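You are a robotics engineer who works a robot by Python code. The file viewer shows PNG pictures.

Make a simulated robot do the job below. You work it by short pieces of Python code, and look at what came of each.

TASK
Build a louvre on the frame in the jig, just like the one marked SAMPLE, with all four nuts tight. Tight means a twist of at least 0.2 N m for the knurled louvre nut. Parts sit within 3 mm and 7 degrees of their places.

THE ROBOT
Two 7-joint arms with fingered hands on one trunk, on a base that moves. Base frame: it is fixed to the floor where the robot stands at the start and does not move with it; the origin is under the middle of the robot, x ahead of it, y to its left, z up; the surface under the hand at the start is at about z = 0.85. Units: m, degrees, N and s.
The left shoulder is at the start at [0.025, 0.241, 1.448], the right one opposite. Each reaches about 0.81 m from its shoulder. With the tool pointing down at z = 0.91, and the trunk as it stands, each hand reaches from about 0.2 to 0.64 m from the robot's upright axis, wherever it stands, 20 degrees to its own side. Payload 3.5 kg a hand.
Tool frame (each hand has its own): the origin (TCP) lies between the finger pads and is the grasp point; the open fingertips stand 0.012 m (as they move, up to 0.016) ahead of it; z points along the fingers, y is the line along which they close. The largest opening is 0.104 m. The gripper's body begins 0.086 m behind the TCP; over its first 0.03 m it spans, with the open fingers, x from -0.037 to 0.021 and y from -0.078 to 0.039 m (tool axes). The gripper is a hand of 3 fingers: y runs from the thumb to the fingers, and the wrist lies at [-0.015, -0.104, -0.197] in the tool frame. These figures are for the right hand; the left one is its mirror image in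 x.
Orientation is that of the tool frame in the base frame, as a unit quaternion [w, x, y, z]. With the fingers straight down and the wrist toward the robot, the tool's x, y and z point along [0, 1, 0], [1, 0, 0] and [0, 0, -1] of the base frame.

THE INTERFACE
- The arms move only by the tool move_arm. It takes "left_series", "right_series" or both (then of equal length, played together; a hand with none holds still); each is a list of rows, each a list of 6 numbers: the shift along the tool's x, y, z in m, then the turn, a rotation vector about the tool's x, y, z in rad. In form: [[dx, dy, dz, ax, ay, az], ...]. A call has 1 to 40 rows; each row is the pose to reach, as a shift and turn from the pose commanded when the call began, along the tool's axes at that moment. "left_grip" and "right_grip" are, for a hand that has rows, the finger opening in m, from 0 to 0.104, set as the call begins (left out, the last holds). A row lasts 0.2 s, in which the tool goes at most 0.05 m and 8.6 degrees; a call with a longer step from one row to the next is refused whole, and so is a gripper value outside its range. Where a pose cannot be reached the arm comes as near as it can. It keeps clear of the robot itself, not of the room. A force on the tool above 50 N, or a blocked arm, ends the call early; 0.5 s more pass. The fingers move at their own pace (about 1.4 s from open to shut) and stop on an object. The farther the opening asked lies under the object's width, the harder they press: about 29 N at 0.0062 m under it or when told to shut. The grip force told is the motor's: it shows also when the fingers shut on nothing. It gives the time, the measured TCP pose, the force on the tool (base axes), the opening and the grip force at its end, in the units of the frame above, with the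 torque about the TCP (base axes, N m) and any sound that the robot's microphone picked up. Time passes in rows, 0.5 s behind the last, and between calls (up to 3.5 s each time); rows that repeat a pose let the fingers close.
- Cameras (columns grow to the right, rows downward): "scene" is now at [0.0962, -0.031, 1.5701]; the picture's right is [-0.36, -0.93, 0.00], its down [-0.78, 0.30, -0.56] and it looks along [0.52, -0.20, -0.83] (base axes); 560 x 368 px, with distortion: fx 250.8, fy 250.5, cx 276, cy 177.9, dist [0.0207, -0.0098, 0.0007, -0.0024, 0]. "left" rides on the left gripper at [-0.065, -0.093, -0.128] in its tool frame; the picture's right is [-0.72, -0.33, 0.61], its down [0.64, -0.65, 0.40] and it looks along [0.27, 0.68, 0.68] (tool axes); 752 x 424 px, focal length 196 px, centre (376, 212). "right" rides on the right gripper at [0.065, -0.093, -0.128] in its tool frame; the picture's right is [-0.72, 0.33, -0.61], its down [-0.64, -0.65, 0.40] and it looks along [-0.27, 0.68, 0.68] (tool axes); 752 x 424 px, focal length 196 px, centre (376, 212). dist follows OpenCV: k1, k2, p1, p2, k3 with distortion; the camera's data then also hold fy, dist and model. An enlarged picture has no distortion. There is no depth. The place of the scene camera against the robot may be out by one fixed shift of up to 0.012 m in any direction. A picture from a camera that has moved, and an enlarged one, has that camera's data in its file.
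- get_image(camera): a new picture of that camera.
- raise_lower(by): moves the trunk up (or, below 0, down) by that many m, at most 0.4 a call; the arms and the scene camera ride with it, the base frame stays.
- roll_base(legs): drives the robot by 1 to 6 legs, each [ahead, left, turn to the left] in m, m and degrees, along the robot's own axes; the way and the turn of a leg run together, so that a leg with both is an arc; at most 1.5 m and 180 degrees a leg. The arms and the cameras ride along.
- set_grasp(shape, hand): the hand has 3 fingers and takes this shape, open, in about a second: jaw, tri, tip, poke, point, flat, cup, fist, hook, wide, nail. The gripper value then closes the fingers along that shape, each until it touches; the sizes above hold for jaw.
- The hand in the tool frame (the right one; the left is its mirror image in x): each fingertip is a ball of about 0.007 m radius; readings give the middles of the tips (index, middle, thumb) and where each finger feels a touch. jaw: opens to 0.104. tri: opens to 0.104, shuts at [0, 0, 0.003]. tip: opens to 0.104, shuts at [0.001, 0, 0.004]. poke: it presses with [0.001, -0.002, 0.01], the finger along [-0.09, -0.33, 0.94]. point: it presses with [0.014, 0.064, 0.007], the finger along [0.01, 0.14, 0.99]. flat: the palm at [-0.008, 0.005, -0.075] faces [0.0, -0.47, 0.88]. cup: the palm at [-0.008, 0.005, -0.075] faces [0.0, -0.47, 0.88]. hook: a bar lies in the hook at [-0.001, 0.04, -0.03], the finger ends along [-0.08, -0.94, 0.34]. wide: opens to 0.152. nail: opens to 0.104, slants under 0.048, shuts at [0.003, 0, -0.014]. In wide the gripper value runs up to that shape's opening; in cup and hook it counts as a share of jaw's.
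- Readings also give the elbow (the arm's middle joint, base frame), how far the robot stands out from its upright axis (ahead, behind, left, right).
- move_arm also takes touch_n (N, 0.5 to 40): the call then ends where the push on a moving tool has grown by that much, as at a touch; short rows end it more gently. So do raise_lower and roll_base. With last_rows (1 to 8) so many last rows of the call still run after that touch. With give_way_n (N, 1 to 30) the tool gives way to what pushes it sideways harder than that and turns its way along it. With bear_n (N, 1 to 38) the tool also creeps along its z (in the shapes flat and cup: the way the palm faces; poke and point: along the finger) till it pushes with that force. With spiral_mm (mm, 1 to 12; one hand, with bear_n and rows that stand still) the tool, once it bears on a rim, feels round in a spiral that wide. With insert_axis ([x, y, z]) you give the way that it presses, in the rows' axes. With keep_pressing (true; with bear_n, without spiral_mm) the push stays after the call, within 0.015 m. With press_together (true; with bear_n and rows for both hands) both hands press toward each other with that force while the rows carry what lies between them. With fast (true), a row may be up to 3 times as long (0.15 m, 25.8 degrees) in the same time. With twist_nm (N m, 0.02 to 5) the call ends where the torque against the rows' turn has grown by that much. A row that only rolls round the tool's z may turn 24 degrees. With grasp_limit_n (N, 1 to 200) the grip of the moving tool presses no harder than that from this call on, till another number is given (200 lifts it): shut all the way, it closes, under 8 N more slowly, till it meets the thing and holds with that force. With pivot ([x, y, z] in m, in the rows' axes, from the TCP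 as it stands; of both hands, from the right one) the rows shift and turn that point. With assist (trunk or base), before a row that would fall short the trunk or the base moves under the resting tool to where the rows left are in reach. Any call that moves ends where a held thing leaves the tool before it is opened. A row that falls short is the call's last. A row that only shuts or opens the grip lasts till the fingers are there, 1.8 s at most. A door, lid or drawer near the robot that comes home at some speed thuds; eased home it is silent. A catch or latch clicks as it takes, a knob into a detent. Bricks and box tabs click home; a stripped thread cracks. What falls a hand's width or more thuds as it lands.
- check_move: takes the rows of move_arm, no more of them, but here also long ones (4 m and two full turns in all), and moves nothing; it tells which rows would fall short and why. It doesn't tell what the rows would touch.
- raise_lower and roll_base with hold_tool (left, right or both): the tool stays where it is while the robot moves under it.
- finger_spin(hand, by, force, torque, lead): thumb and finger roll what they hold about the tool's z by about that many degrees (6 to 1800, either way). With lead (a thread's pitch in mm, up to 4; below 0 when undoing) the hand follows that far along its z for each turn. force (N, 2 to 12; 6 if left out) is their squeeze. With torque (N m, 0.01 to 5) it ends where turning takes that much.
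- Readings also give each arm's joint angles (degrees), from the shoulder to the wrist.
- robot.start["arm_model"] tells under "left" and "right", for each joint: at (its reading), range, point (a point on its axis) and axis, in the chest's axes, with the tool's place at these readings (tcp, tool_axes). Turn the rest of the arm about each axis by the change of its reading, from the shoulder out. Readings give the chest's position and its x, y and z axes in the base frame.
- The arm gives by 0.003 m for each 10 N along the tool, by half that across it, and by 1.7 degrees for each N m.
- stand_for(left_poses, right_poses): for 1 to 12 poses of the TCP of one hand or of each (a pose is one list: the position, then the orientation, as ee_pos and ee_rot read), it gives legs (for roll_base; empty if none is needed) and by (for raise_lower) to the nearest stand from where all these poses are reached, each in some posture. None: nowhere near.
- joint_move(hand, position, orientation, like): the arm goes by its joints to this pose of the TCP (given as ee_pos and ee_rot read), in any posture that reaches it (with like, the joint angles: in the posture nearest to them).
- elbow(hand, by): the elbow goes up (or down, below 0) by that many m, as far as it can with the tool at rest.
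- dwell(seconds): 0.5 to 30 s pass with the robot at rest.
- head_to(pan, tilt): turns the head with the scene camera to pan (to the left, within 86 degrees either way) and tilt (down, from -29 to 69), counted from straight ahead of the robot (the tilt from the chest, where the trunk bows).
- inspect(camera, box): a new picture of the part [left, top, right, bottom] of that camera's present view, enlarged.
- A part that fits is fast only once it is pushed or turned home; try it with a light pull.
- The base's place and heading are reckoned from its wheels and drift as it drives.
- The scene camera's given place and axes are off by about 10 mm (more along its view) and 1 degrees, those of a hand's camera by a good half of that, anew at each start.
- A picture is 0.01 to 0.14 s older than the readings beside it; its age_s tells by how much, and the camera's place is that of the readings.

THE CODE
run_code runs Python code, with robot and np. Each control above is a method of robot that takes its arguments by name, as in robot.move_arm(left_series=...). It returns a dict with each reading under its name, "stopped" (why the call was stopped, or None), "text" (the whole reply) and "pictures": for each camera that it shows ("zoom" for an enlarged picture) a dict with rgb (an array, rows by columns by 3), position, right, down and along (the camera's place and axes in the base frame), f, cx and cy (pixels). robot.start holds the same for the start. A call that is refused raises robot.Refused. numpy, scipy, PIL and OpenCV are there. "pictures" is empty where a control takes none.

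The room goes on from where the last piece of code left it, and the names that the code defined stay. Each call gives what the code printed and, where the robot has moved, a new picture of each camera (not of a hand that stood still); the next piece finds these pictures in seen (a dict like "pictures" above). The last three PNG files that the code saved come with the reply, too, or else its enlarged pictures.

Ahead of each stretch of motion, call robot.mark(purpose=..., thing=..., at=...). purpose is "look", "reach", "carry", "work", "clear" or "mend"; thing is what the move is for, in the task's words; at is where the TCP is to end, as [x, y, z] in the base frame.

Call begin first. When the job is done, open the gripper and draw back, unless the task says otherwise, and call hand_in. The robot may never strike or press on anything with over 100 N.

Request:
begin()

```text
The code runs in /workdir/runs/start0.
t: 0.0
left_ee_pos: [0.3472, -0.0133, 1.1569]
left_ee_rot: [0.0, 0.707, 0.707, 0.0]
left_wrist_force: [0.1, 0.2, 0.7]
left_wrist_torque: [0.03, 0.03, 0.0]
left_width: 0.1036
left_grip_force: 0.1
left_shape: jaw
left_fingertips: [[-0.006, 0.0578, 0.0035], [0.0106, 0.0595, 0.0038], [0.001, -0.0588, 0.0011]]
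left_joint angles: [20.9, -4.9, -52.6, 120.9, -17.8, -113.3, 43.7]
left_elbow: [0.1429, 0.1917, 1.1732]
right_ee_pos: [0.3568, -0.4402, 1.1612]
right_ee_rot: [-0.001, 0.707, 0.708, 0.0]
right_wrist_force: [0.5, 0.1, 0.0]
right_wrist_torque: [-0.02, -0.02, -0.01]
right_width: 0.1036
right_grip_force: 0.1
right_shape: jaw
right_fingertips: [[0.0052, 0.0581, 0.0029], [-0.011, 0.0595, 0.0043], [-0.0009, -0.0584, 0.0017]]
right_joint angles: [1.7, 109.3, -35.4, 123.4, 44.8, -23.5, 64.0]
right_elbow: [0.0481, -0.5316, 1.5341]
trunk travel left (down, up): [-0.543, 0.211]
robot x, y, heading: [0.0005, 0.0014, -0.0]
stands out: [0.433, 0.24, 0.3, 0.6]
chest position: [0.005, -0.0007, 1.4486]
chest axes: [[0.9999, 0.0, -0.0132], [0.0, 1.0, 0.0], [0.0132, 0.0, 0.9999]]
head pan, tilt: [-21.1, 56.2]
at 0 s; pictures: scene, right, left
```

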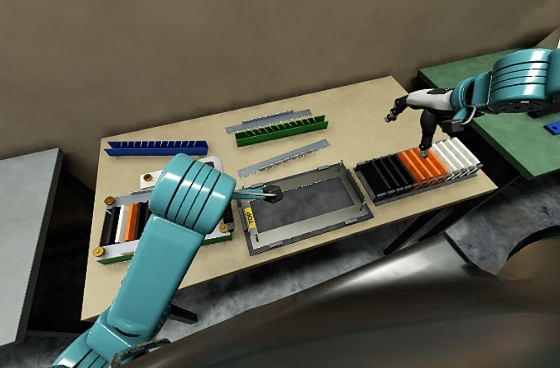

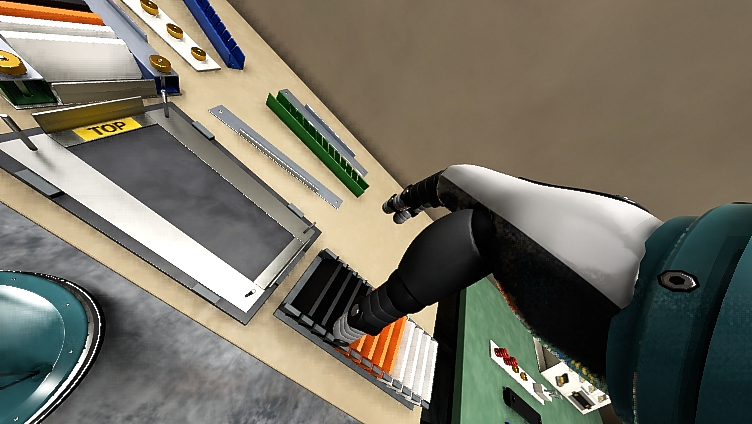

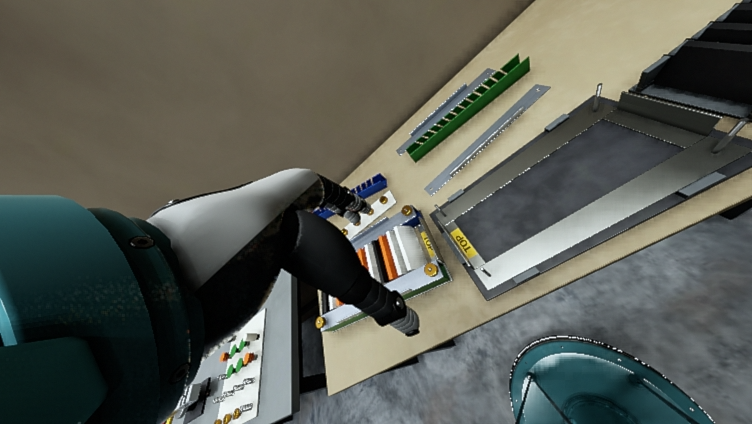

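```python
import os, json
print(robot.start.keys())
print(json.dumps(robot.start['arm_model'], default=str)[:3000])
for k,v in robot.start['pictures'].items():
    print(k, {a:(b if a!='rgb' else b.shape) for a,b in v.items()})
from PIL import Image
def zoom(cam, box, name=None):
    r=robot.inspect(camera=cam, box=box)
    p=r['pictures']['zoom']
    if name: Image.fromarray(p['rgb']).save(name)
    return p
z1=zoom('scene',[80,130,260,280],'z1.png')
z2=zoom('scene',[220,140,390,265],'z2.png')
z3=zoom('scene',[340,120,500,220],'z3.png')
print({a:(b if a!='rgb' else b.shape) for a,b in z1.items()})
```

```text
dict_keys(['stopped', 'text', 't', 'left_ee_pos', 'left_ee_rot', 'left_wrist_force', 'left_wrist_torque', 'left_width', 'left_grip_force', 'left_shape', 'left_fingertips', 'left_joint angles', 'left_elbow', 'right_ee_pos', 'right_ee_rot', 'right_wrist_force', 'right_wrist_torque', 'right_width', 'right_grip_force', 'right_shape', 'right_fingertips', 'right_joint angles', 'right_elbow', 'trunk travel left (down, up)', 'robot x, y, heading', 'stands out', 'chest position', 'chest axes', 'head pan, tilt', 'pictures', 'arm_model'])
{"left": {"at": [20.92, -4.94, -52.59, 120.91, -17.76, -113.28, 43.71], "range": [[-66.0, 170.0], [-23.0, 147.0], [-147.0, 147.0], [2.0, 144.0], [-164.0, 164.0], [-115.0, 115.0], [-172.0, 172.0]], "point": [[0.02, 0.1735, 0.0], [0.02, 0.2405, 0.0], [0.0522, 0.2327, -0.0842], [0.1429, 0.1918, -0.2726], [0.1849, 0.1215, -0.2273], [0.2385, 0.0013, -0.0912], [0.2722, 0.0013, -0.1347]], "axis": [[0.0, -1.0, 0.0], [0.9341, 0.0, 0.357], [-0.3557, 0.0861, 0.9306], [-0.7606, -0.6053, -0.2347], [-0.2832, 0.6347, -0.719], [-0.5462, -0.723, -0.423], [-0.6122, -0.0001, 0.7907]], "slides": [false, false, false, false, false, false, false], "tcp": [0.3455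, -0.0138, -0.2871], "tool_axes": [[-0.0002, 1.0, 0.0], [0.9999, 0.0002, 0.0131], [0.0131, 0.0, -0.9999]]}, "right": {"at": [1.72, 109.3, -35.41, 123.38, 44.75, -23.53, 64.0], "range": [[-66.0, 170.0], [-23.0, 147.0], [-147.0, 147.0], [2.0, 144.0], [-164.0, 164.0], [-115.0, 115.0], [-172.0, 172.0]], "point": [[0.02, -0.1735, 0.0], [0.02, -0.2405, 0.0], [0.0191, -0.3259, 0.0299], [0.0409, -0.5307, 0.0846], [0.1161, -0.5243, 0.0293], [0.2485, -0.4563, -0.0877], [0.2822, -0.4563, -0.1312]], "axis": [[0.0, -1.0, 0.0], [-0.9995, 0.0, -0.03], [-0.0099, -0.9438, 0.3304], [0.5561, 0.2694, 0.7863], [0.6994, 0.3594, -0.6178], [0.711, -0.4377, 0.5503], [0.6122, 0.0004, -0.7907]], "slides": [false, false, false, false, false, false, false], "tcp": [0.3555, -0.4411, -0.2836], "tool_axes": [[-0.0008, 1.0, -0.0001], [0.9999, 0.0009, 0.0131], [0.0131, -0.0001, -0.9999]]}}
scene {'position': array([ 0.0962, -0.031 ,  1.5701]), 'right': array([-0.3605, -0.9328,  0.    ]), 'down': array([-0.7755,  0.2997, -0.5557]), 'along': array([ 0.5184, -0.2003, -0.8314]), 'f': 250.8, 'cx': 276.0, 'cy': 177.9, 'fy': 250.5, 'dist': array([ 0.0207, -0.0098,  0.0007, -0.0024,  0.    ]), 'model': 'radial', 'age_s': 0.131, 'rgb': (368, 560, 3)}
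right {'position': array([ 0.2638, -0.3767,  1.2894]), 'right': array([ 0.3258, -0.7186,  0.6144]), 'down': array([-0.6525, -0.6411, -0.4039]), 'along': array([ 0.6841, -0.2694, -0.6778]), 'f': 196.4, 'cx': 376.0, 'cy': 212.0, 'age_s': 0.139, 'rgb': (424, 752, 3)}
left {'position': array([ 0.2531, -0.079 ,  1.2846]), 'right': array([-0.3275, -0.7179, -0.6143]), 'down': array([-0.6523,  0.6422, -0.4027]), 'along': array([ 0.6836,  0.2688, -0.6786]), 'f': 196.4, 'cx': 376.0, 'cy': 212.0, 'age_s': 0.135, 'rgb': (424, 752, 3)}
{'position': array([ 0.0962, -0.031 ,  1.5701]), 'right': array([-0.3605, -0.9328,  0.    ]), 'down': array([-0.7755,  0.2997, -0.5557]), 'along': array([ 0.5184, -0.2003, -0.8314]), 'f': 618.1, 'cx': 537.5, 'cy': 118.1, 'age_s': 0.131, 'rgb': (369, 560, 3)}
at 0 s; pictures: z1.png, z2.png, z3.png
```

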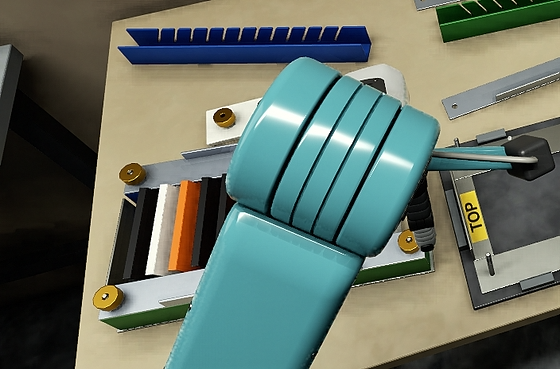

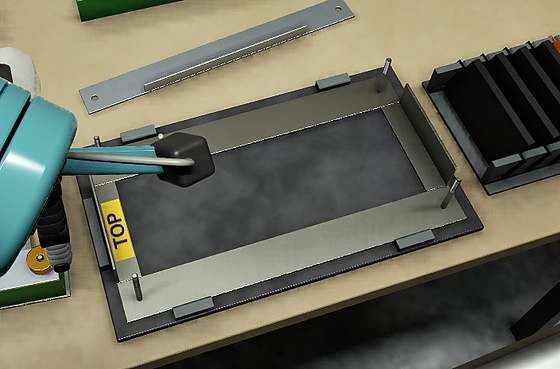

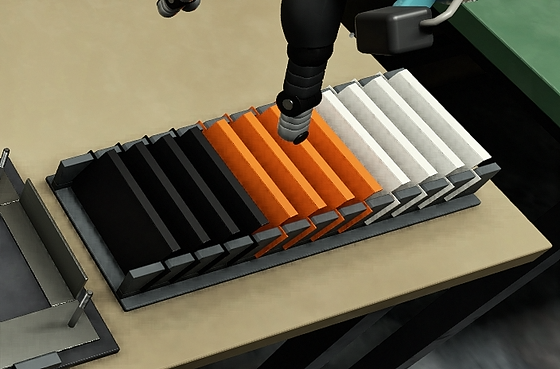

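```python
z1=zoom('left',[300,165,470,345],'z1.png')
z2=zoom('right',[0,0,250,160],'z2.png')
z3=zoom('scene',[215,100,345,185],'z3.png')
print(z1['rgb'].shape,z2['rgb'].shape)
```

```text
(424, 752, 3) (424, 752, 3)
at 0 s; pictures: z1.png, z2.png, z3.png
```

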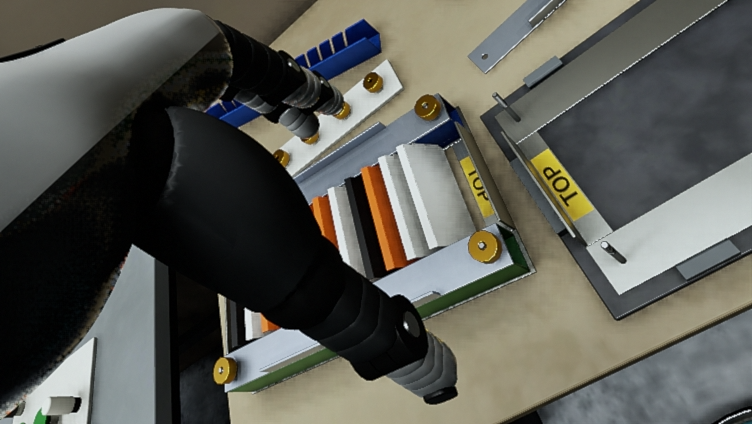

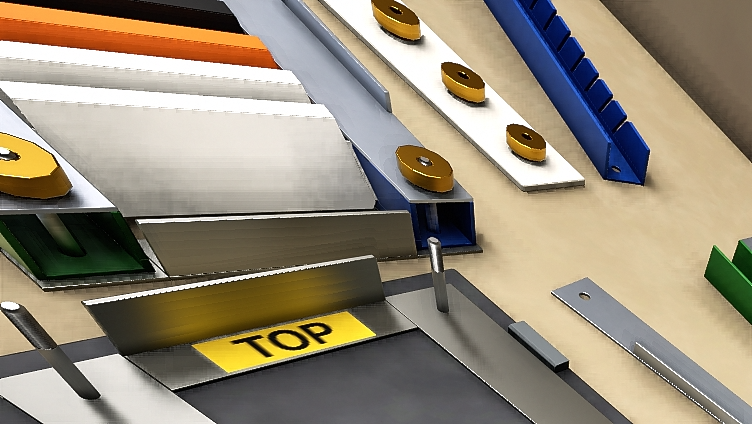

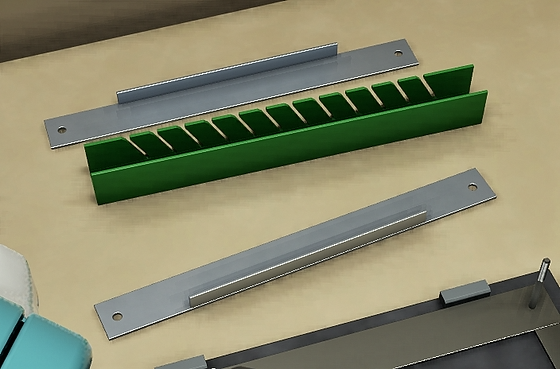

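```python
import cv2
from scipy.spatial.transform import Rotation as Rot
np.set_printoptions(precision=4, suppress=True, linewidth=150)
def axes(p):
    R=np.array([p['right'],p['down'],p['along']],float)
    u,s,vt=np.linalg.svd(R); return u@vt
def proj(p,P):
    P=np.atleast_2d(np.array(P,float)); c=(P-p['position'])@axes(p).T
    x=c[:,0]/c[:,2]; y=c[:,1]/c[:,2]
    if 'dist' in p and p.get('dist') is not None:
        k1,k2,p1,p2,k3=p['dist']; r2=x*x+y*y; g=1+k1*r2+k2*r2**2+k3*r2**3
        x,y=x*g+2*p1*x*y+p2*(r2+2*x*x), y*g+p1*(r2+2*y*y)+2*p2*x*y
    return np.c_[p['f']*x+p['cx'], p.get('fy',p['f'])*y+p['cy']]
def ray(p,u,v):
    if 'dist' in p and p.get('dist') is not None:
        K=np.array([[p['f'],0,p['cx']],[0,p.get('fy',p['f']),p['cy']],[0,0,1]])
        x,y=cv2.undistortPoints(np.array([[[u,v]]],float),K,np.array(p['dist'],float))[0,0]
    else: x,y=(u-p['cx'])/p['f'],(v-p['cy'])/p['f']
    d=axes(p).T@np.array([x,y,1.]); return d/np.linalg.norm(d)
def bp(p,u,v,z):
    d=ray(p,u,v); return p['position']+d*(z-p['position'][2])/d[2]
def tri(obs):
    A=np.zeros((3,3)); b=np.zeros(3)
    for p,u,v in obs:
        d=ray(p,u,v); M=np.eye(3)-np.outer(d,d); A+=M; b+=M@p['position']
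    X=np.linalg.solve(A,b)
    return X,[float(np.linalg.norm(np.cross(X-p['position'],ray(p,u,v)))) for p,u,v in obs]
def tiles(cam,box,scale=6):
    W,H=(560,368) if cam=='scene' else (752,424)
    w,h=W/scale,H/scale; out=[]
    nx=max(1,int(np.ceil((box[2]-box[0]-w)/(w*0.9)))+1); ny=max(1,int(np.ceil((box[3]-box[1]-h)/(h*0.9)))+1)
    for x in np.linspace(box[0],max(box[0],box[2]-w),nx):
        for y in np.linspace(box[1],max(box[1],box[3]-h),ny):
            x=min(x,W-w-1);y=min(y,H-h-1)
            out.append(zoom(cam,[int(x),int(y),int(x+w+.999),int(y+h+.999)]))
    return out
def mosaic(ts):
    f=ts[0]['f']
    xs=[];ys=[]
    for t in ts:
        h,w=t['rgb'].shape[:2]
        xs+= [(0-t['cx'])/t['f'],(w-1-t['cx'])/t['f']]; ys+=[(0-t['cy'])/t['f'],(h-1-t['cy'])/t['f']]
    cx=-min(xs)*f; cy=-min(ys)*f; W=int((max(xs)-min(xs))*f); H=int((max(ys)-min(ys))*f)
    img=np.zeros((H,W,3),np.uint8)
    for t in ts:
        s=f/t['f']; M=np.array([[s,0,cx-s*t['cx']],[0,s,cy-s*t['cy']]])
        w=cv2.warpAffine(t['rgb'],M,(W,H),flags=cv2.INTER_CUBIC); m=cv2.warpAffine(np.full(t['rgb'].shape[:2],255,np.uint8),M,(W,H))==255
        img[m]=w[m]
    return dict(position=ts[0]['position'],right=ts[0]['right'],down=ts[0]['down'],along=ts[0]['along'],f=f,cx=cx,cy=cy,rgb=img)
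def topview(p,x0,x1,y0,y1,z,res=0.0005,grid=0.05):
    # up = +x, left = +y
    xs=np.arange(x1,x0,-res); ys=np.arange(y1,y0,-res)
    X,Y=np.meshgrid(xs,ys,indexing='ij')
    uv=proj(p,np.c_[X.ravel(),Y.ravel(),np.full(X.size,z)]).astype(np.float32)
    img=cv2.remap(p['rgb'],uv[:,0].reshape(X.shape),uv[:,1].reshape(X.shape),cv2.INTER_LINEAR)
    img=np.ascontiguousarray(img)
    if grid:
        for gx in np.arange(np.ceil(x0/grid)*grid,x1,grid):
            r=int(round((x1-gx)/res)); cv2.line(img,(0,r),(12,r),(255,0,0),1); cv2.putText(img,'%.3f'%gx,(14,r+4),0,0.4,(255,0,0),1)
        for gy in np.arange(np.ceil(y0/grid)*grid,y1,grid):
            c=int(round((y1-gy)/res)); cv2.line(img,(c,0),(c,12),(255,0,0),1); cv2.putText(img,'%.3f'%gy,(c-20,24),0,0.4,(255,0,0),1)
    return img
def save(img,name): Image.fromarray(img).save(name)
S0=mosaic(tiles('scene',[75,70,505,285]))
print(S0['rgb'].shape,S0['f'])
save(S0['rgb'],'S0.png')
save(topview(S0,0.2,0.85,-0.7,0.5,0.85,res=0.0008),'top0.png')
```

```text
(1280, 2550, 3) 1497.3
at 0 s; pictures: top0.png
```

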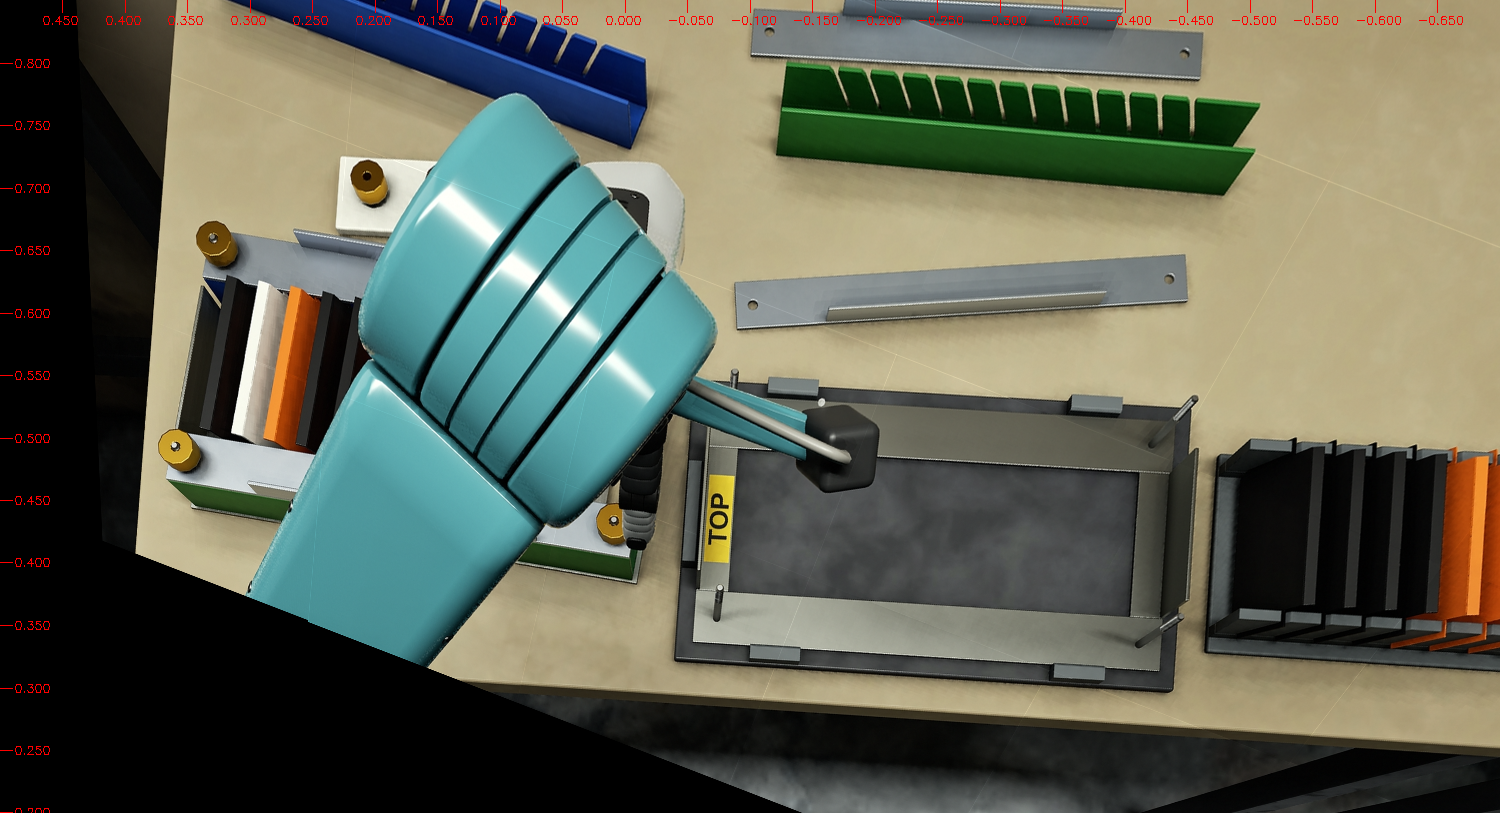

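View /workdir/runs/start0/S0.png

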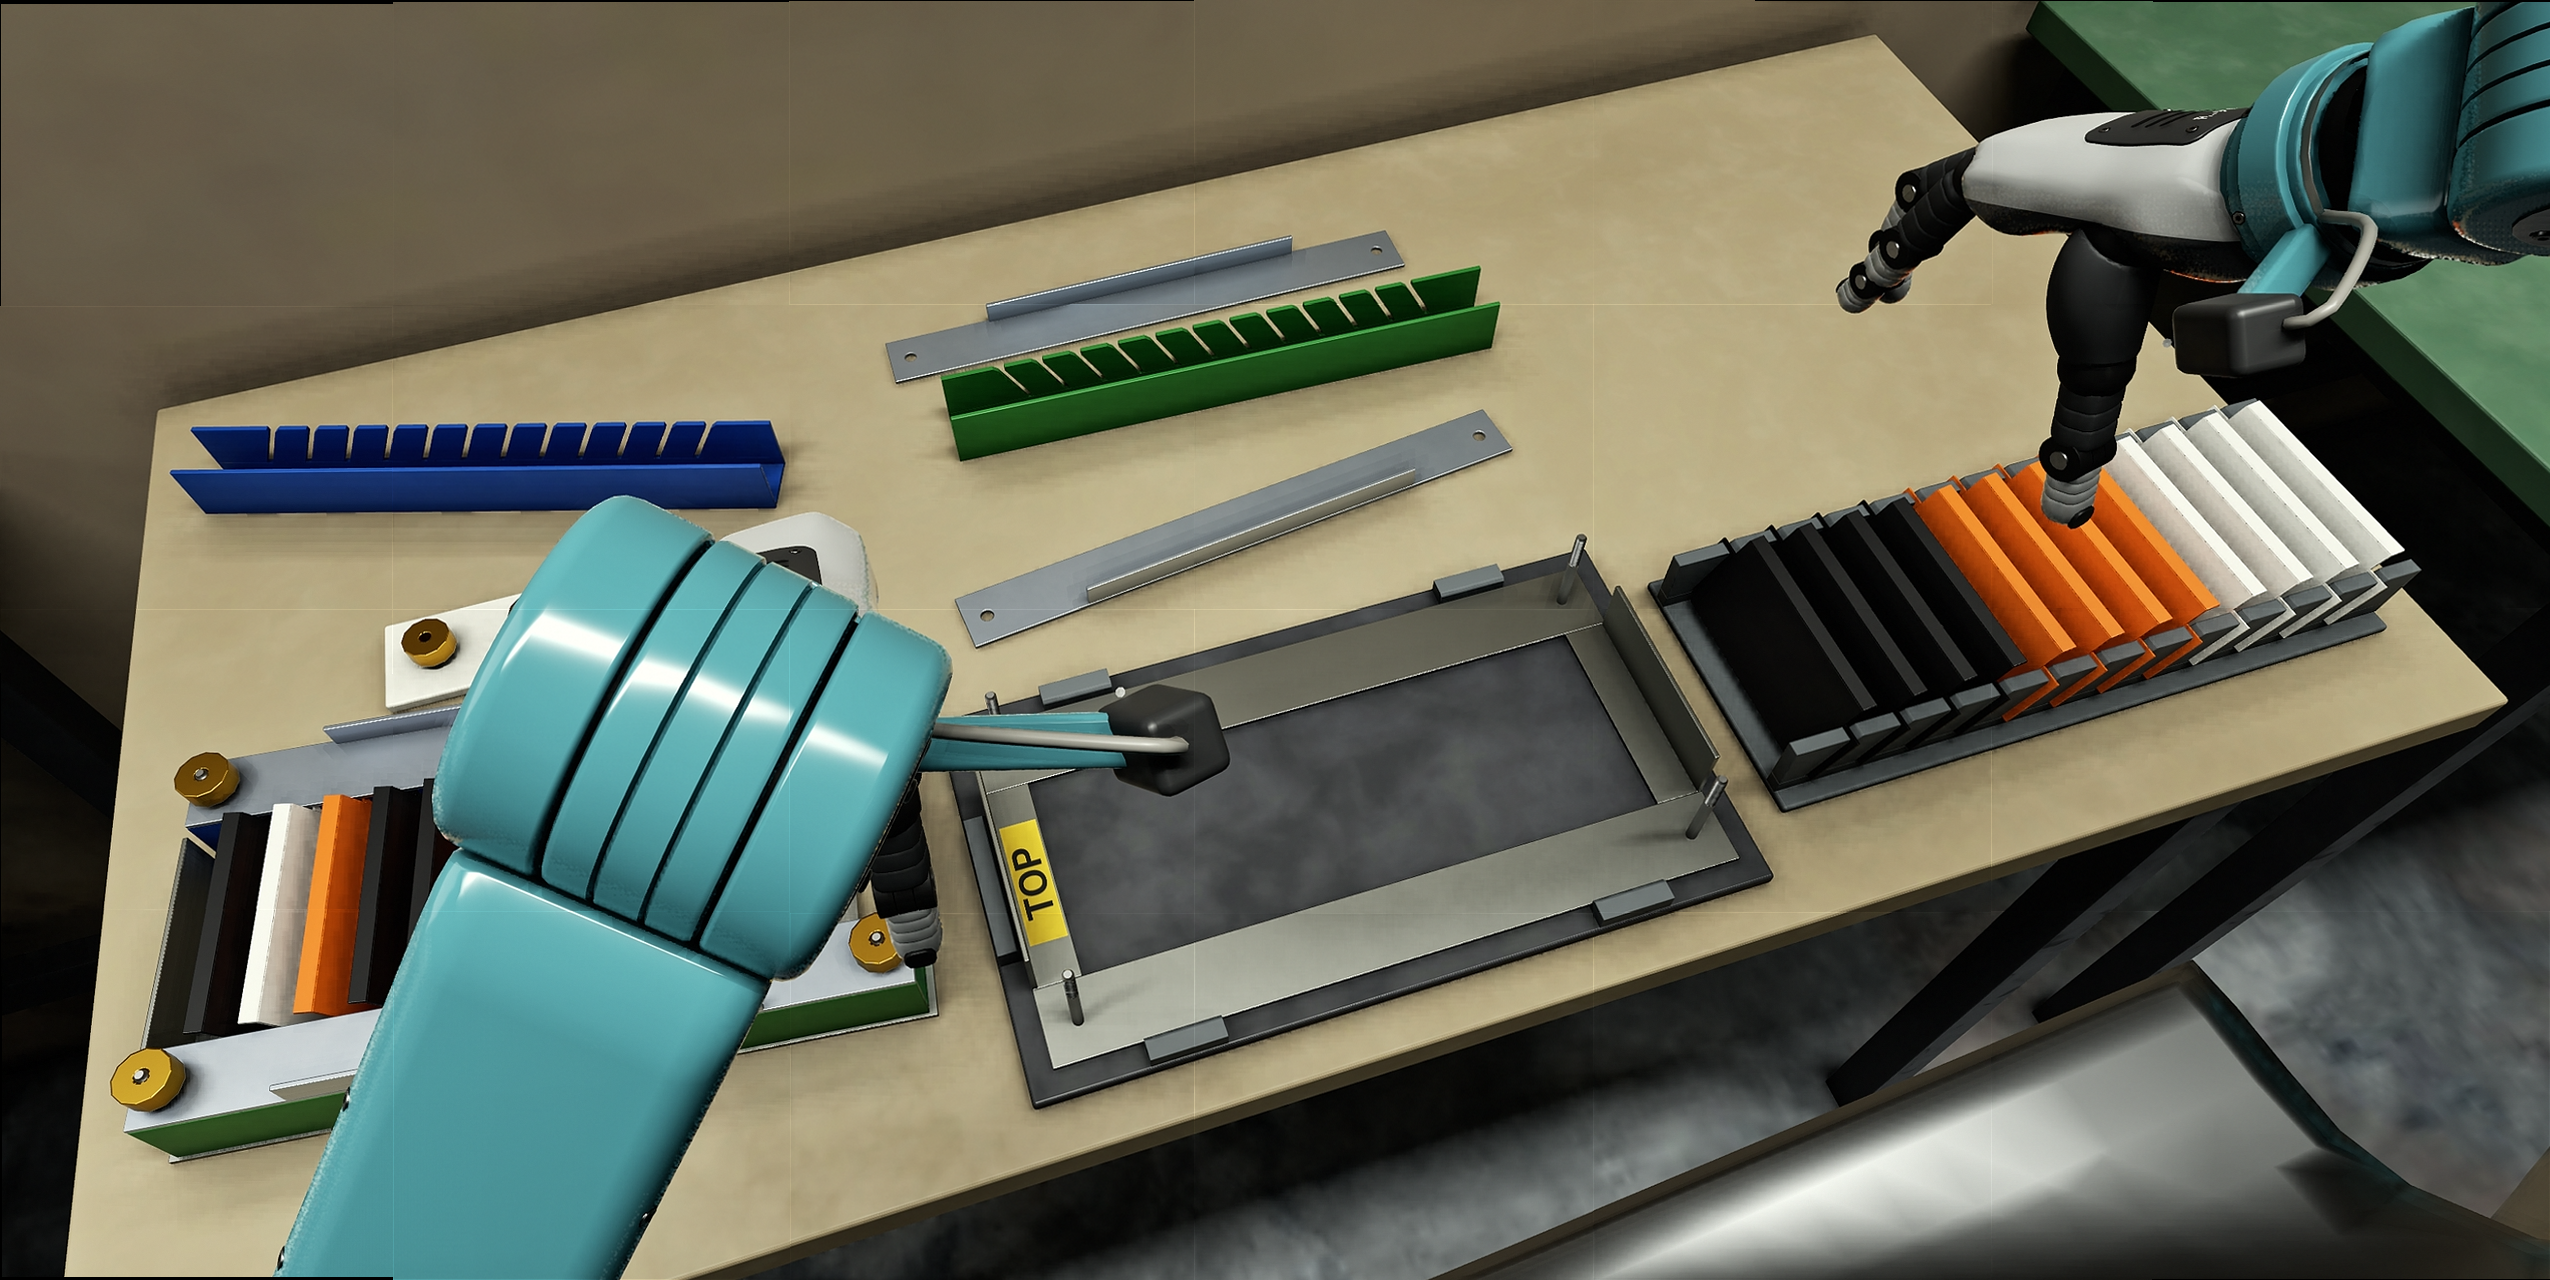

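```python
L0=mosaic(tiles('left',[300,0,752,345]))
R0=mosaic(tiles('right',[0,0,450,424]))
print(L0['rgb'].shape,R0['rgb'].shape)
save(topview(L0,0.25,0.9,-0.7,0.45,0.85,res=0.0008),'topL.png')
save(topview(R0,0.25,0.9,-0.85,0.35,0.85,res=0.0008),'topR.png')
```

```text
(2059, 2700, 3) (2523, 2689, 3)
at 0 s; pictures: topL.png, topR.png
```

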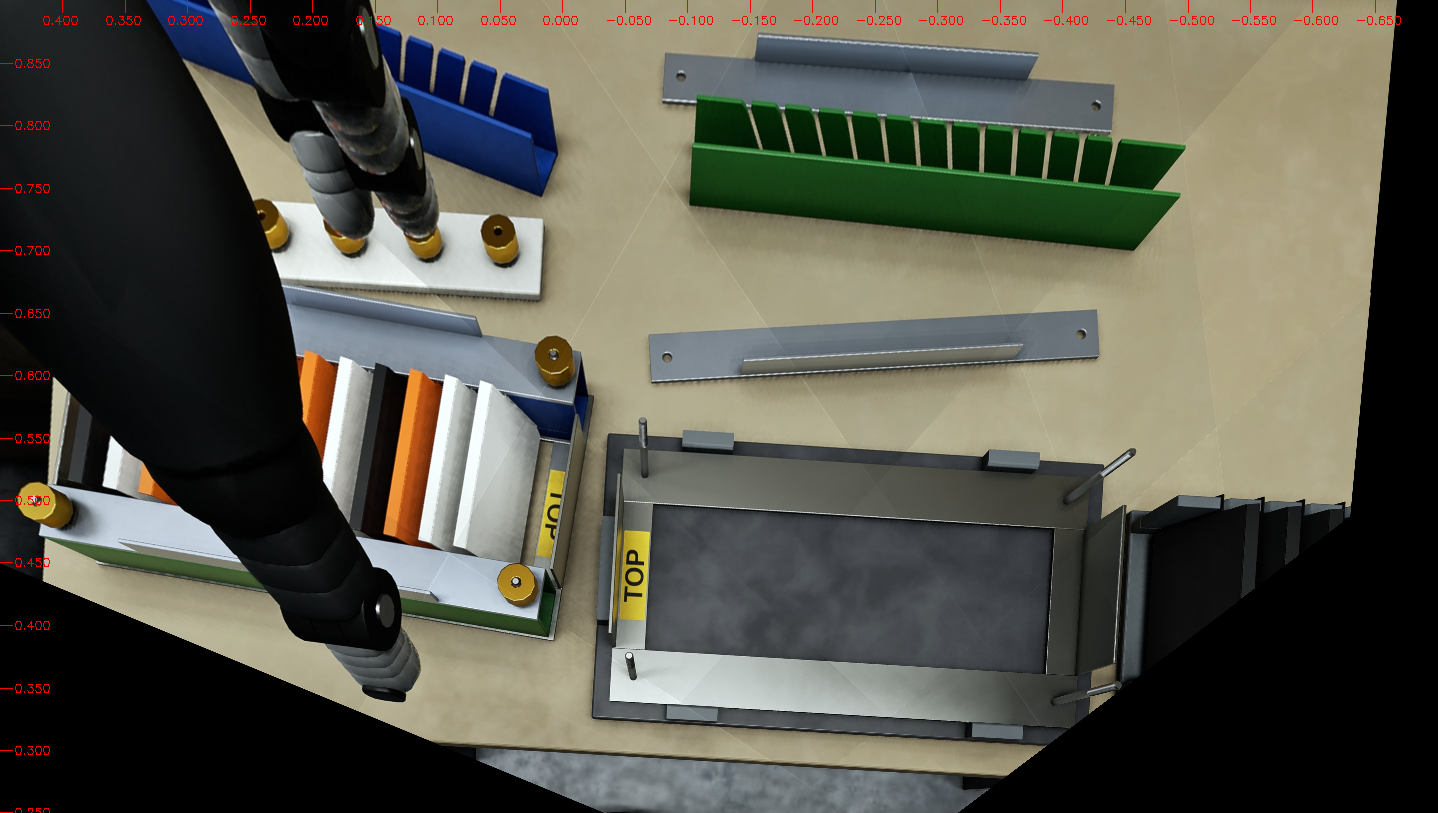

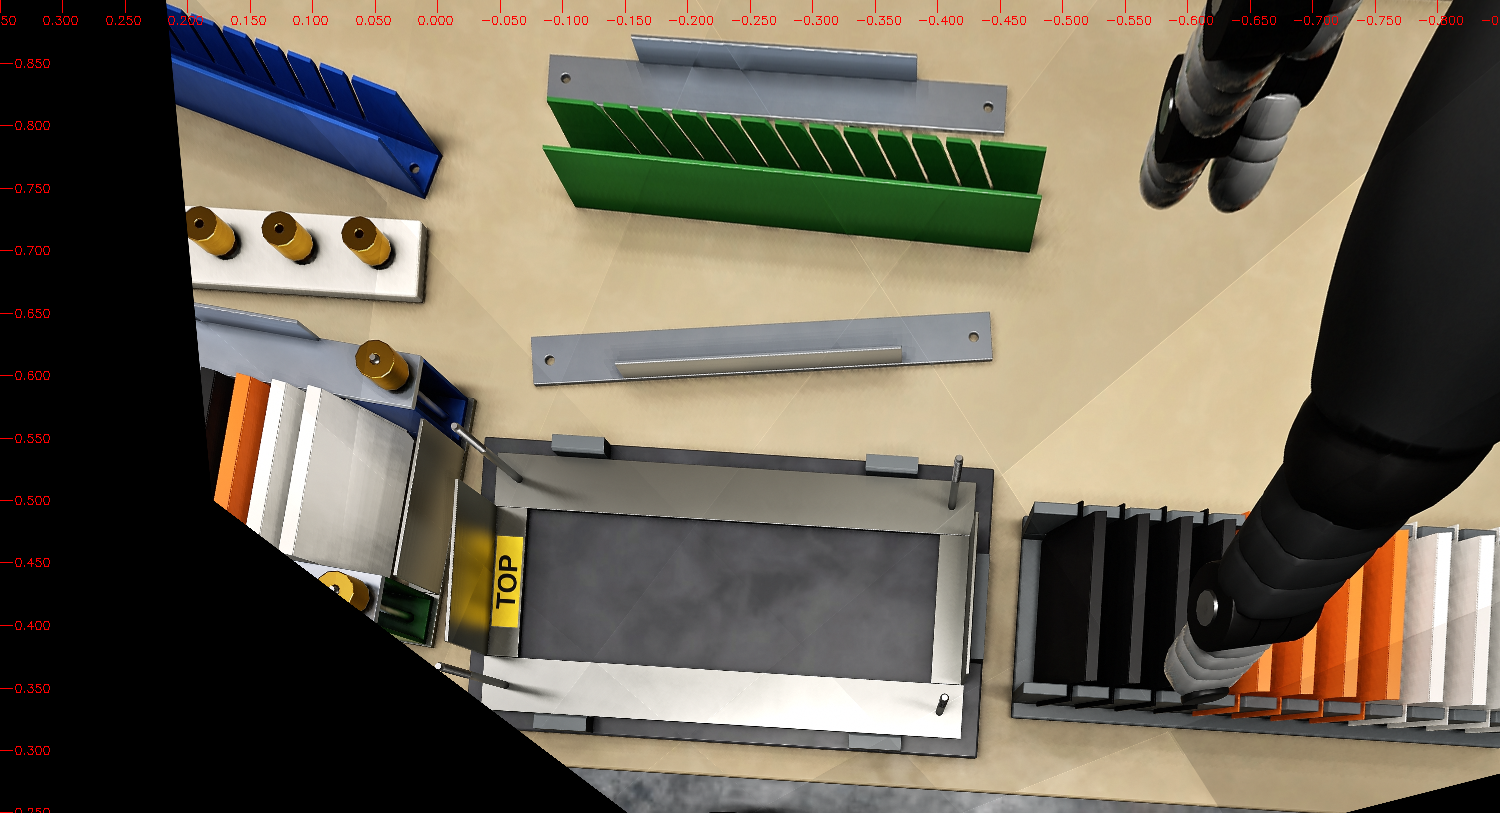

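```python
def lookat(p,P,half,size=1000,gamma=1.0,aspect=1.0):
    # virtual camera at the same position looking at P, z up
    a=np.array(P,float)-p['position']; d=np.linalg.norm(a); a/=d
    up=np.array([0,0,1.]) if abs(a[2])<0.97 else np.array([1.,0,0])
    r=np.cross(a,up); r/=np.linalg.norm(r); dn=np.cross(a,r)
    f=size/2/(half/d); W=size; H=int(size*aspect)
    u,v=np.meshgrid(np.arange(W),np.arange(H))
    D=a[None,None]+((u-W/2)/f)[...,None]*r+((v-H/2)/f)[...,None]*dn
    uv=proj(p,p['position']+D.reshape(-1,3)).astype(np.float32)
    img=cv2.remap(p['rgb'],uv[:,0].reshape(H,W),uv[:,1].reshape(H,W),cv2.INTER_CUBIC)
    if gamma!=1: img=(255*(img/255.)**gamma).astype(np.uint8)
    return dict(position=p['position'],right=r,down=dn,along=a,f=f,cx=W/2,cy=H/2,rgb=img)
a=lookat(R0,[0.42,-0.62,0.87],0.2,1400,0.6,0.7); save(a['rgb'],'a.png')
b=lookat(S0,[0.42,-0.62,0.87],0.2,1400,0.6,0.7); save(b['rgb'],'b.png')
c=lookat(L0,[0.48,0.12,0.88],0.16,1400,0.7,0.7); save(c['rgb'],'c.png')
```

```text
at 0 s; pictures: a.png, b.png, c.png
```

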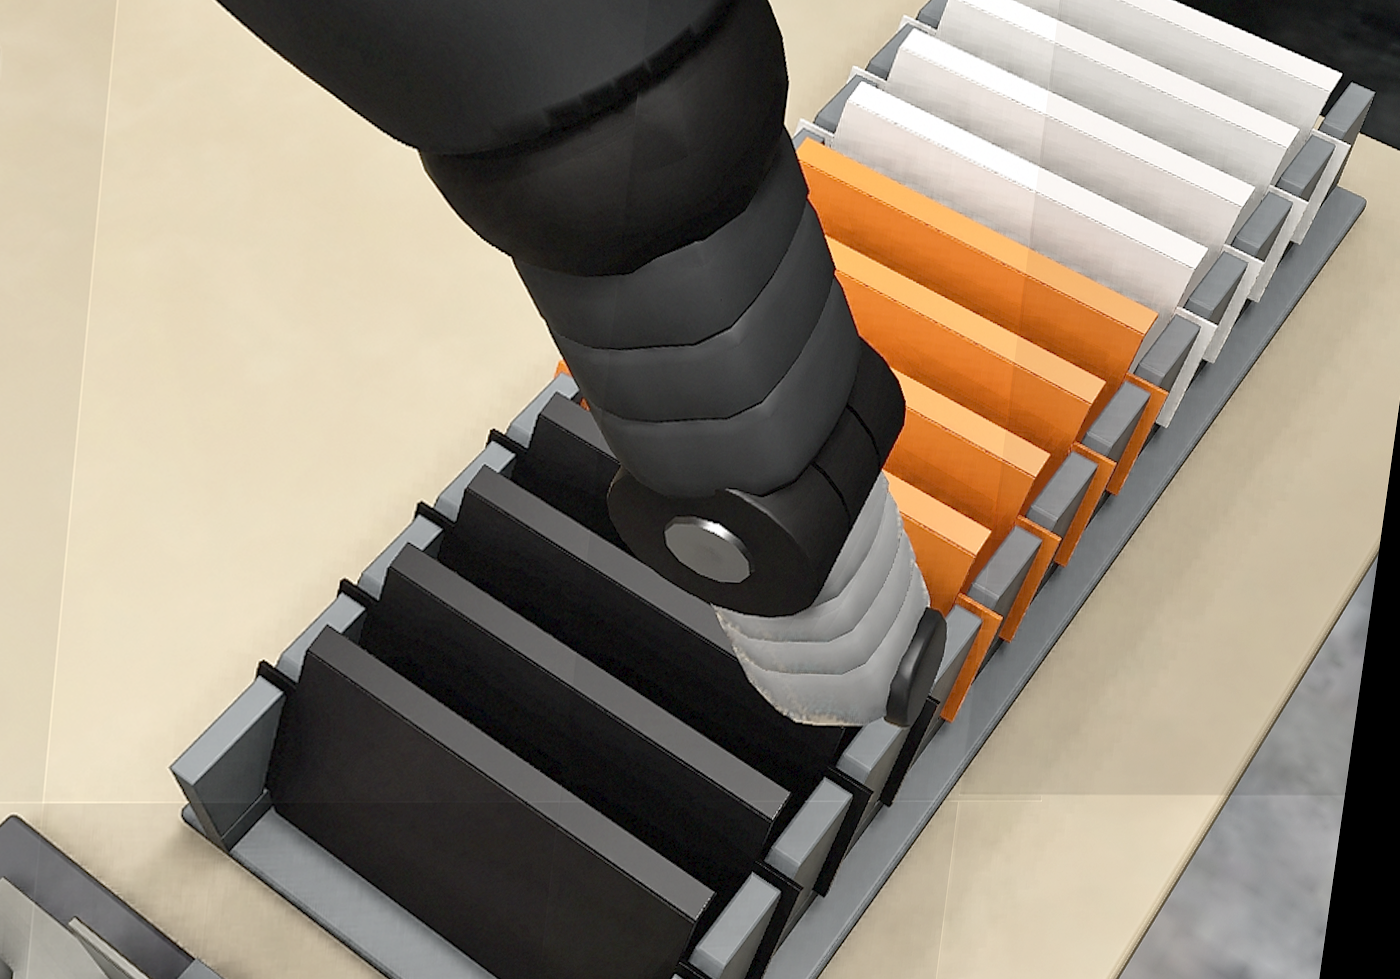

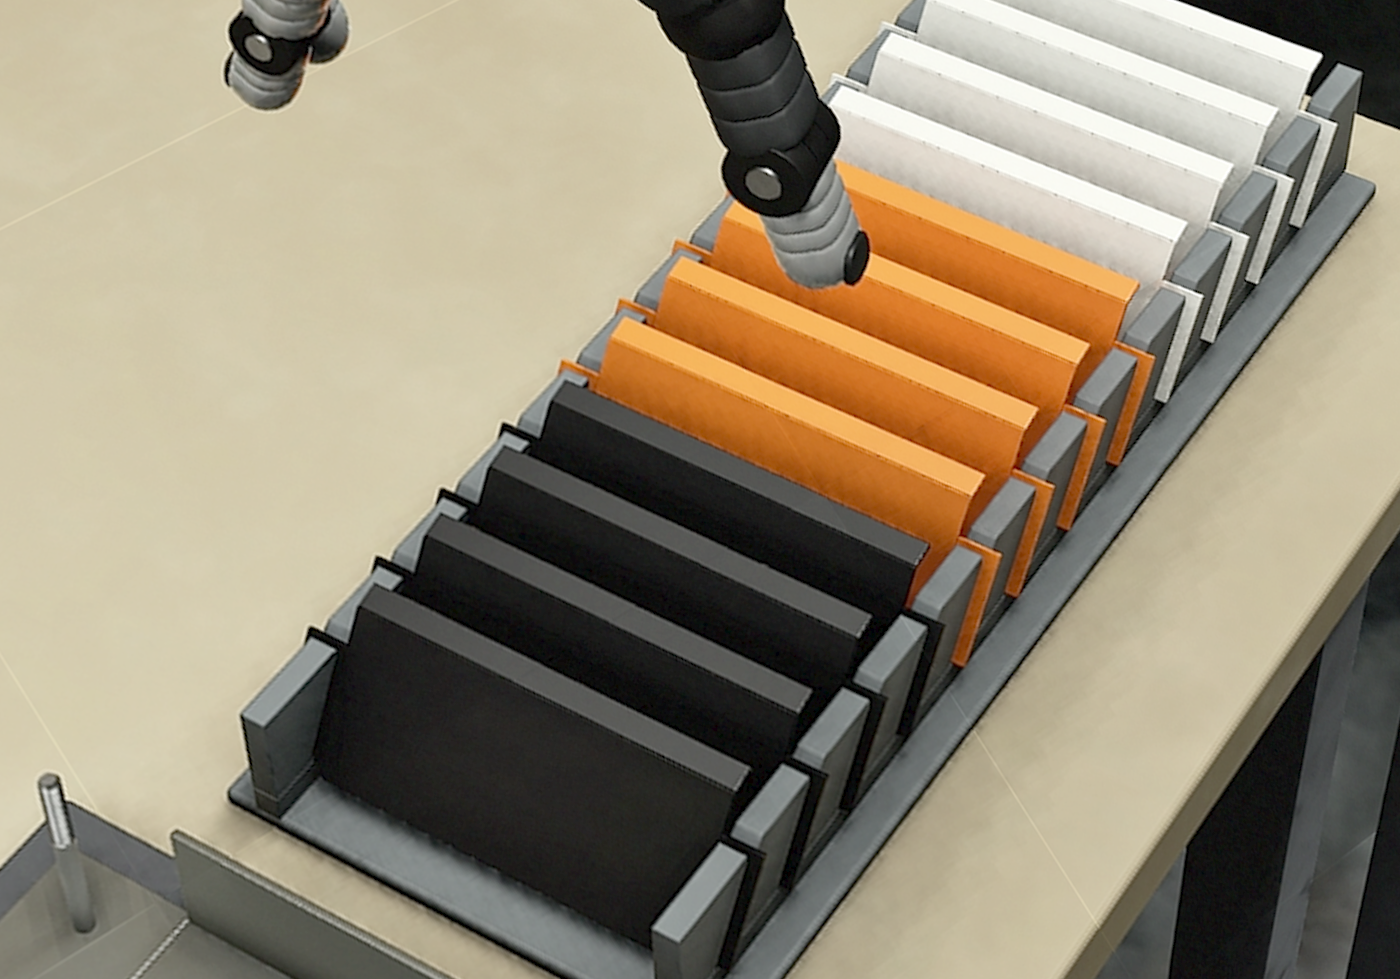

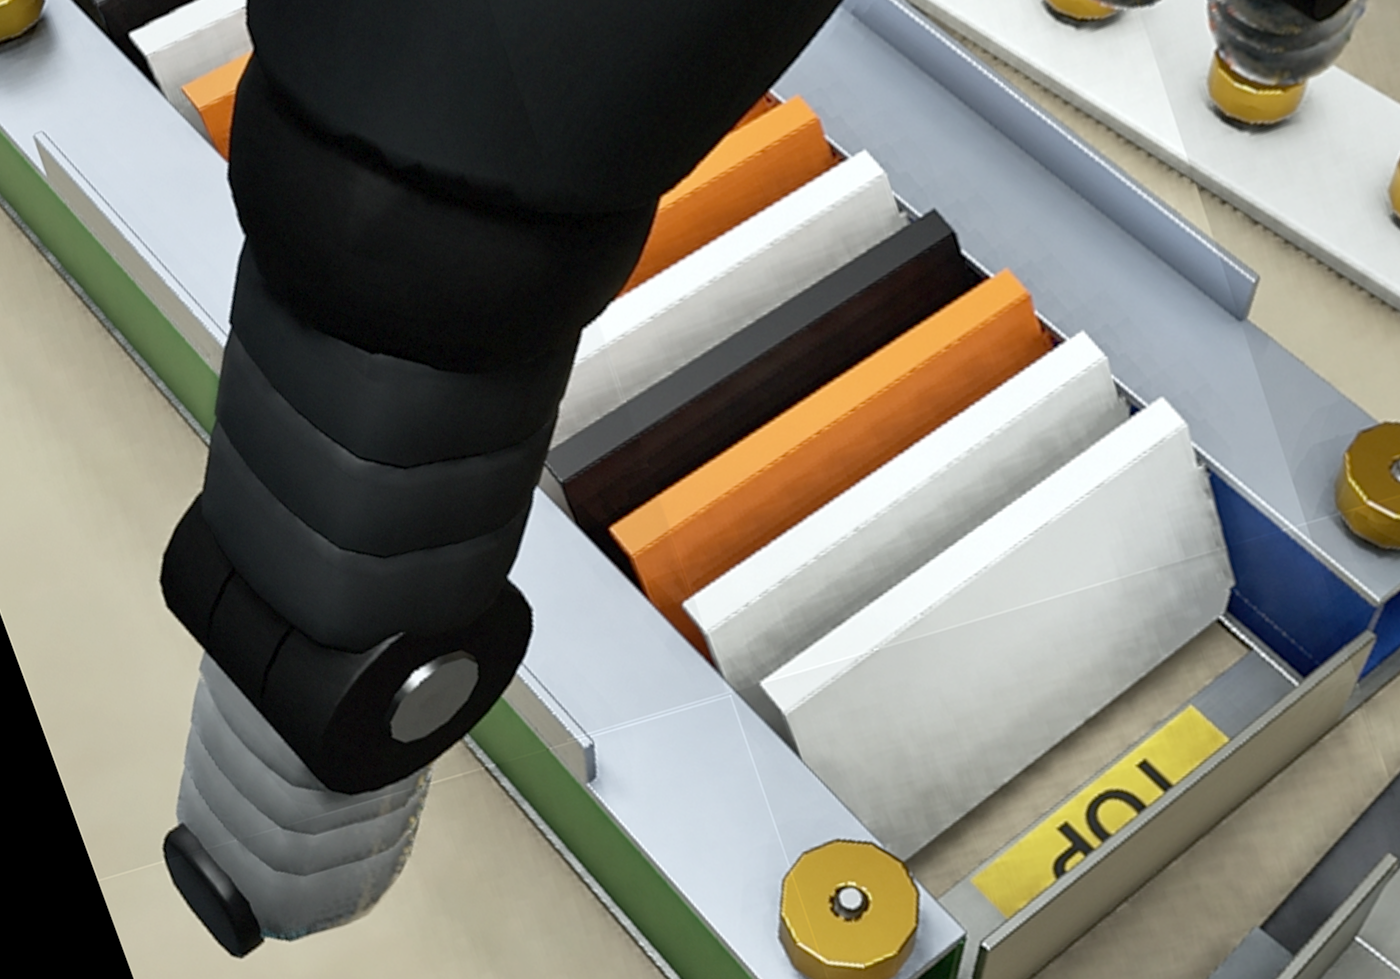

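```python
import time
def sheet(items,cols=4,size=360):
    # items: (pic, P, half, label[, gamma]) -> virtual views on a sheet, with ticks
    vs=[];rows=(len(items)+cols-1)//cols
    img=np.zeros((rows*size,cols*size,3),np.uint8)
    for i,it in enumerate(items):
        p,P,half,lab=it[:4]; g=it[4] if len(it)>4 else 0.7
        v=lookat(p,P,half,size,g); r,c=divmod(i,cols)
        t=v['rgb'].copy(); cv2.putText(t,lab,(4,14),0,0.5,(255,0,0),1)
        img[r*size:(r+1)*size,c*size:(c+1)*size]=t
        cv2.rectangle(img,(c*size,r*size),((c+1)*size,(r+1)*size),(0,255,255),1)
        v['src']=p; v['off']=(c*size,r*size); vs.append(v)
    return img,vs
def unsheet(vs,u,v_):
    for v in vs:
        s=v['rgb'].shape[0]
        if v['off'][0]<=u<v['off'][0]+s and v['off'][1]<=v_<v['off'][1]+s:
            d=ray(v,u-v['off'][0],v_-v['off'][1]); return v['src'],proj(v['src'],v['position']+d)[0]
save(L0['rgb'],'L0.png'); save(R0['rgb'],'R0.png')
for n,P in [('bl',[0.81,0.17,0.87]),('gr',[0.735,-0.29,0.87]),('strip',[0.83,-0.27,0.86]),('near',[0.345,-0.235,0.87])]:
    for h in ['left_poses','right_poses']:
        print(n,h,robot.stand_for(**{h:[P+[0,0.7071,0.7071,0]]})['text'])
```

```text
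bl left_poses legs: [[0.225, 0.0, 0.0]]
by: -0.2
bl right_poses legs: [[0.15, 0.15, 0.0], [0.0, 0.0, 30.0]]
by: -0.2
gr left_poses legs: [[0.15, -0.3, 0.0], [0.0, 0.0, -15.0]]
by: -0.2
gr right_poses legs: [[0.15, 0.0, 0.0]]
by: -0.2
strip left_poses legs: [[0.15, -0.3, 0.0], [0.0, 0.0, -30.0]]
by: -0.2
strip right_poses legs: [[0.15, 0.0, 0.0], [0.0, 0.0, 15.0]]
by: -0.3
near left_poses legs: [[0.0, -0.075, 0.0]]
by: -0.2
near right_poses legs: []
by: 0.0
at 0 s; pictures: scene
```

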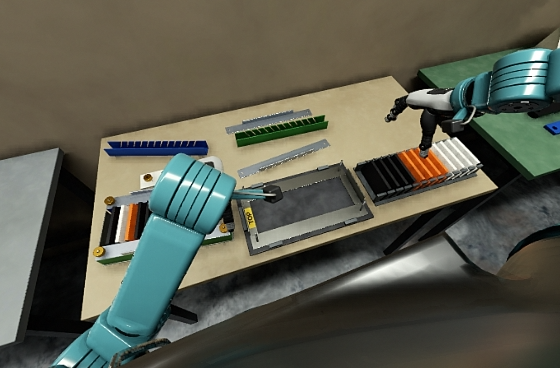

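```python
guess={'sFL':[0.515,-0.066,0.895],'sFR':[0.493,-0.41,0.895],'sNL':[0.353,-0.056,0.895],'sNR':[0.333,-0.40,0.895],
'h1L':[0.613,-0.088,0.851],'h1R':[0.631,-0.425,0.851],'h2L':[0.838,-0.10,0.851],'h2R':[0.815,-0.435,0.851],
'grL':[0.745,-0.11,0.87],'grR':[0.712,-0.465,0.87],'blR':[0.76,0.005,0.87],'nutS':[0.41,0.025,0.895]}
shs={}
for n,p,dx in [('S',S0,[-0.008,-0.015,0]),('L',L0,[0,0,0]),('R',R0,[0,0,0])]:
    img,vs=sheet([(p,np.array(P)+dx,0.04,k) for k,P in guess.items()],4,380)
    shs[n]=vs; save(img,'sh%s.png'%n)
```

```text
at 0 s; pictures: shS.png, shL.png, shR.png
```

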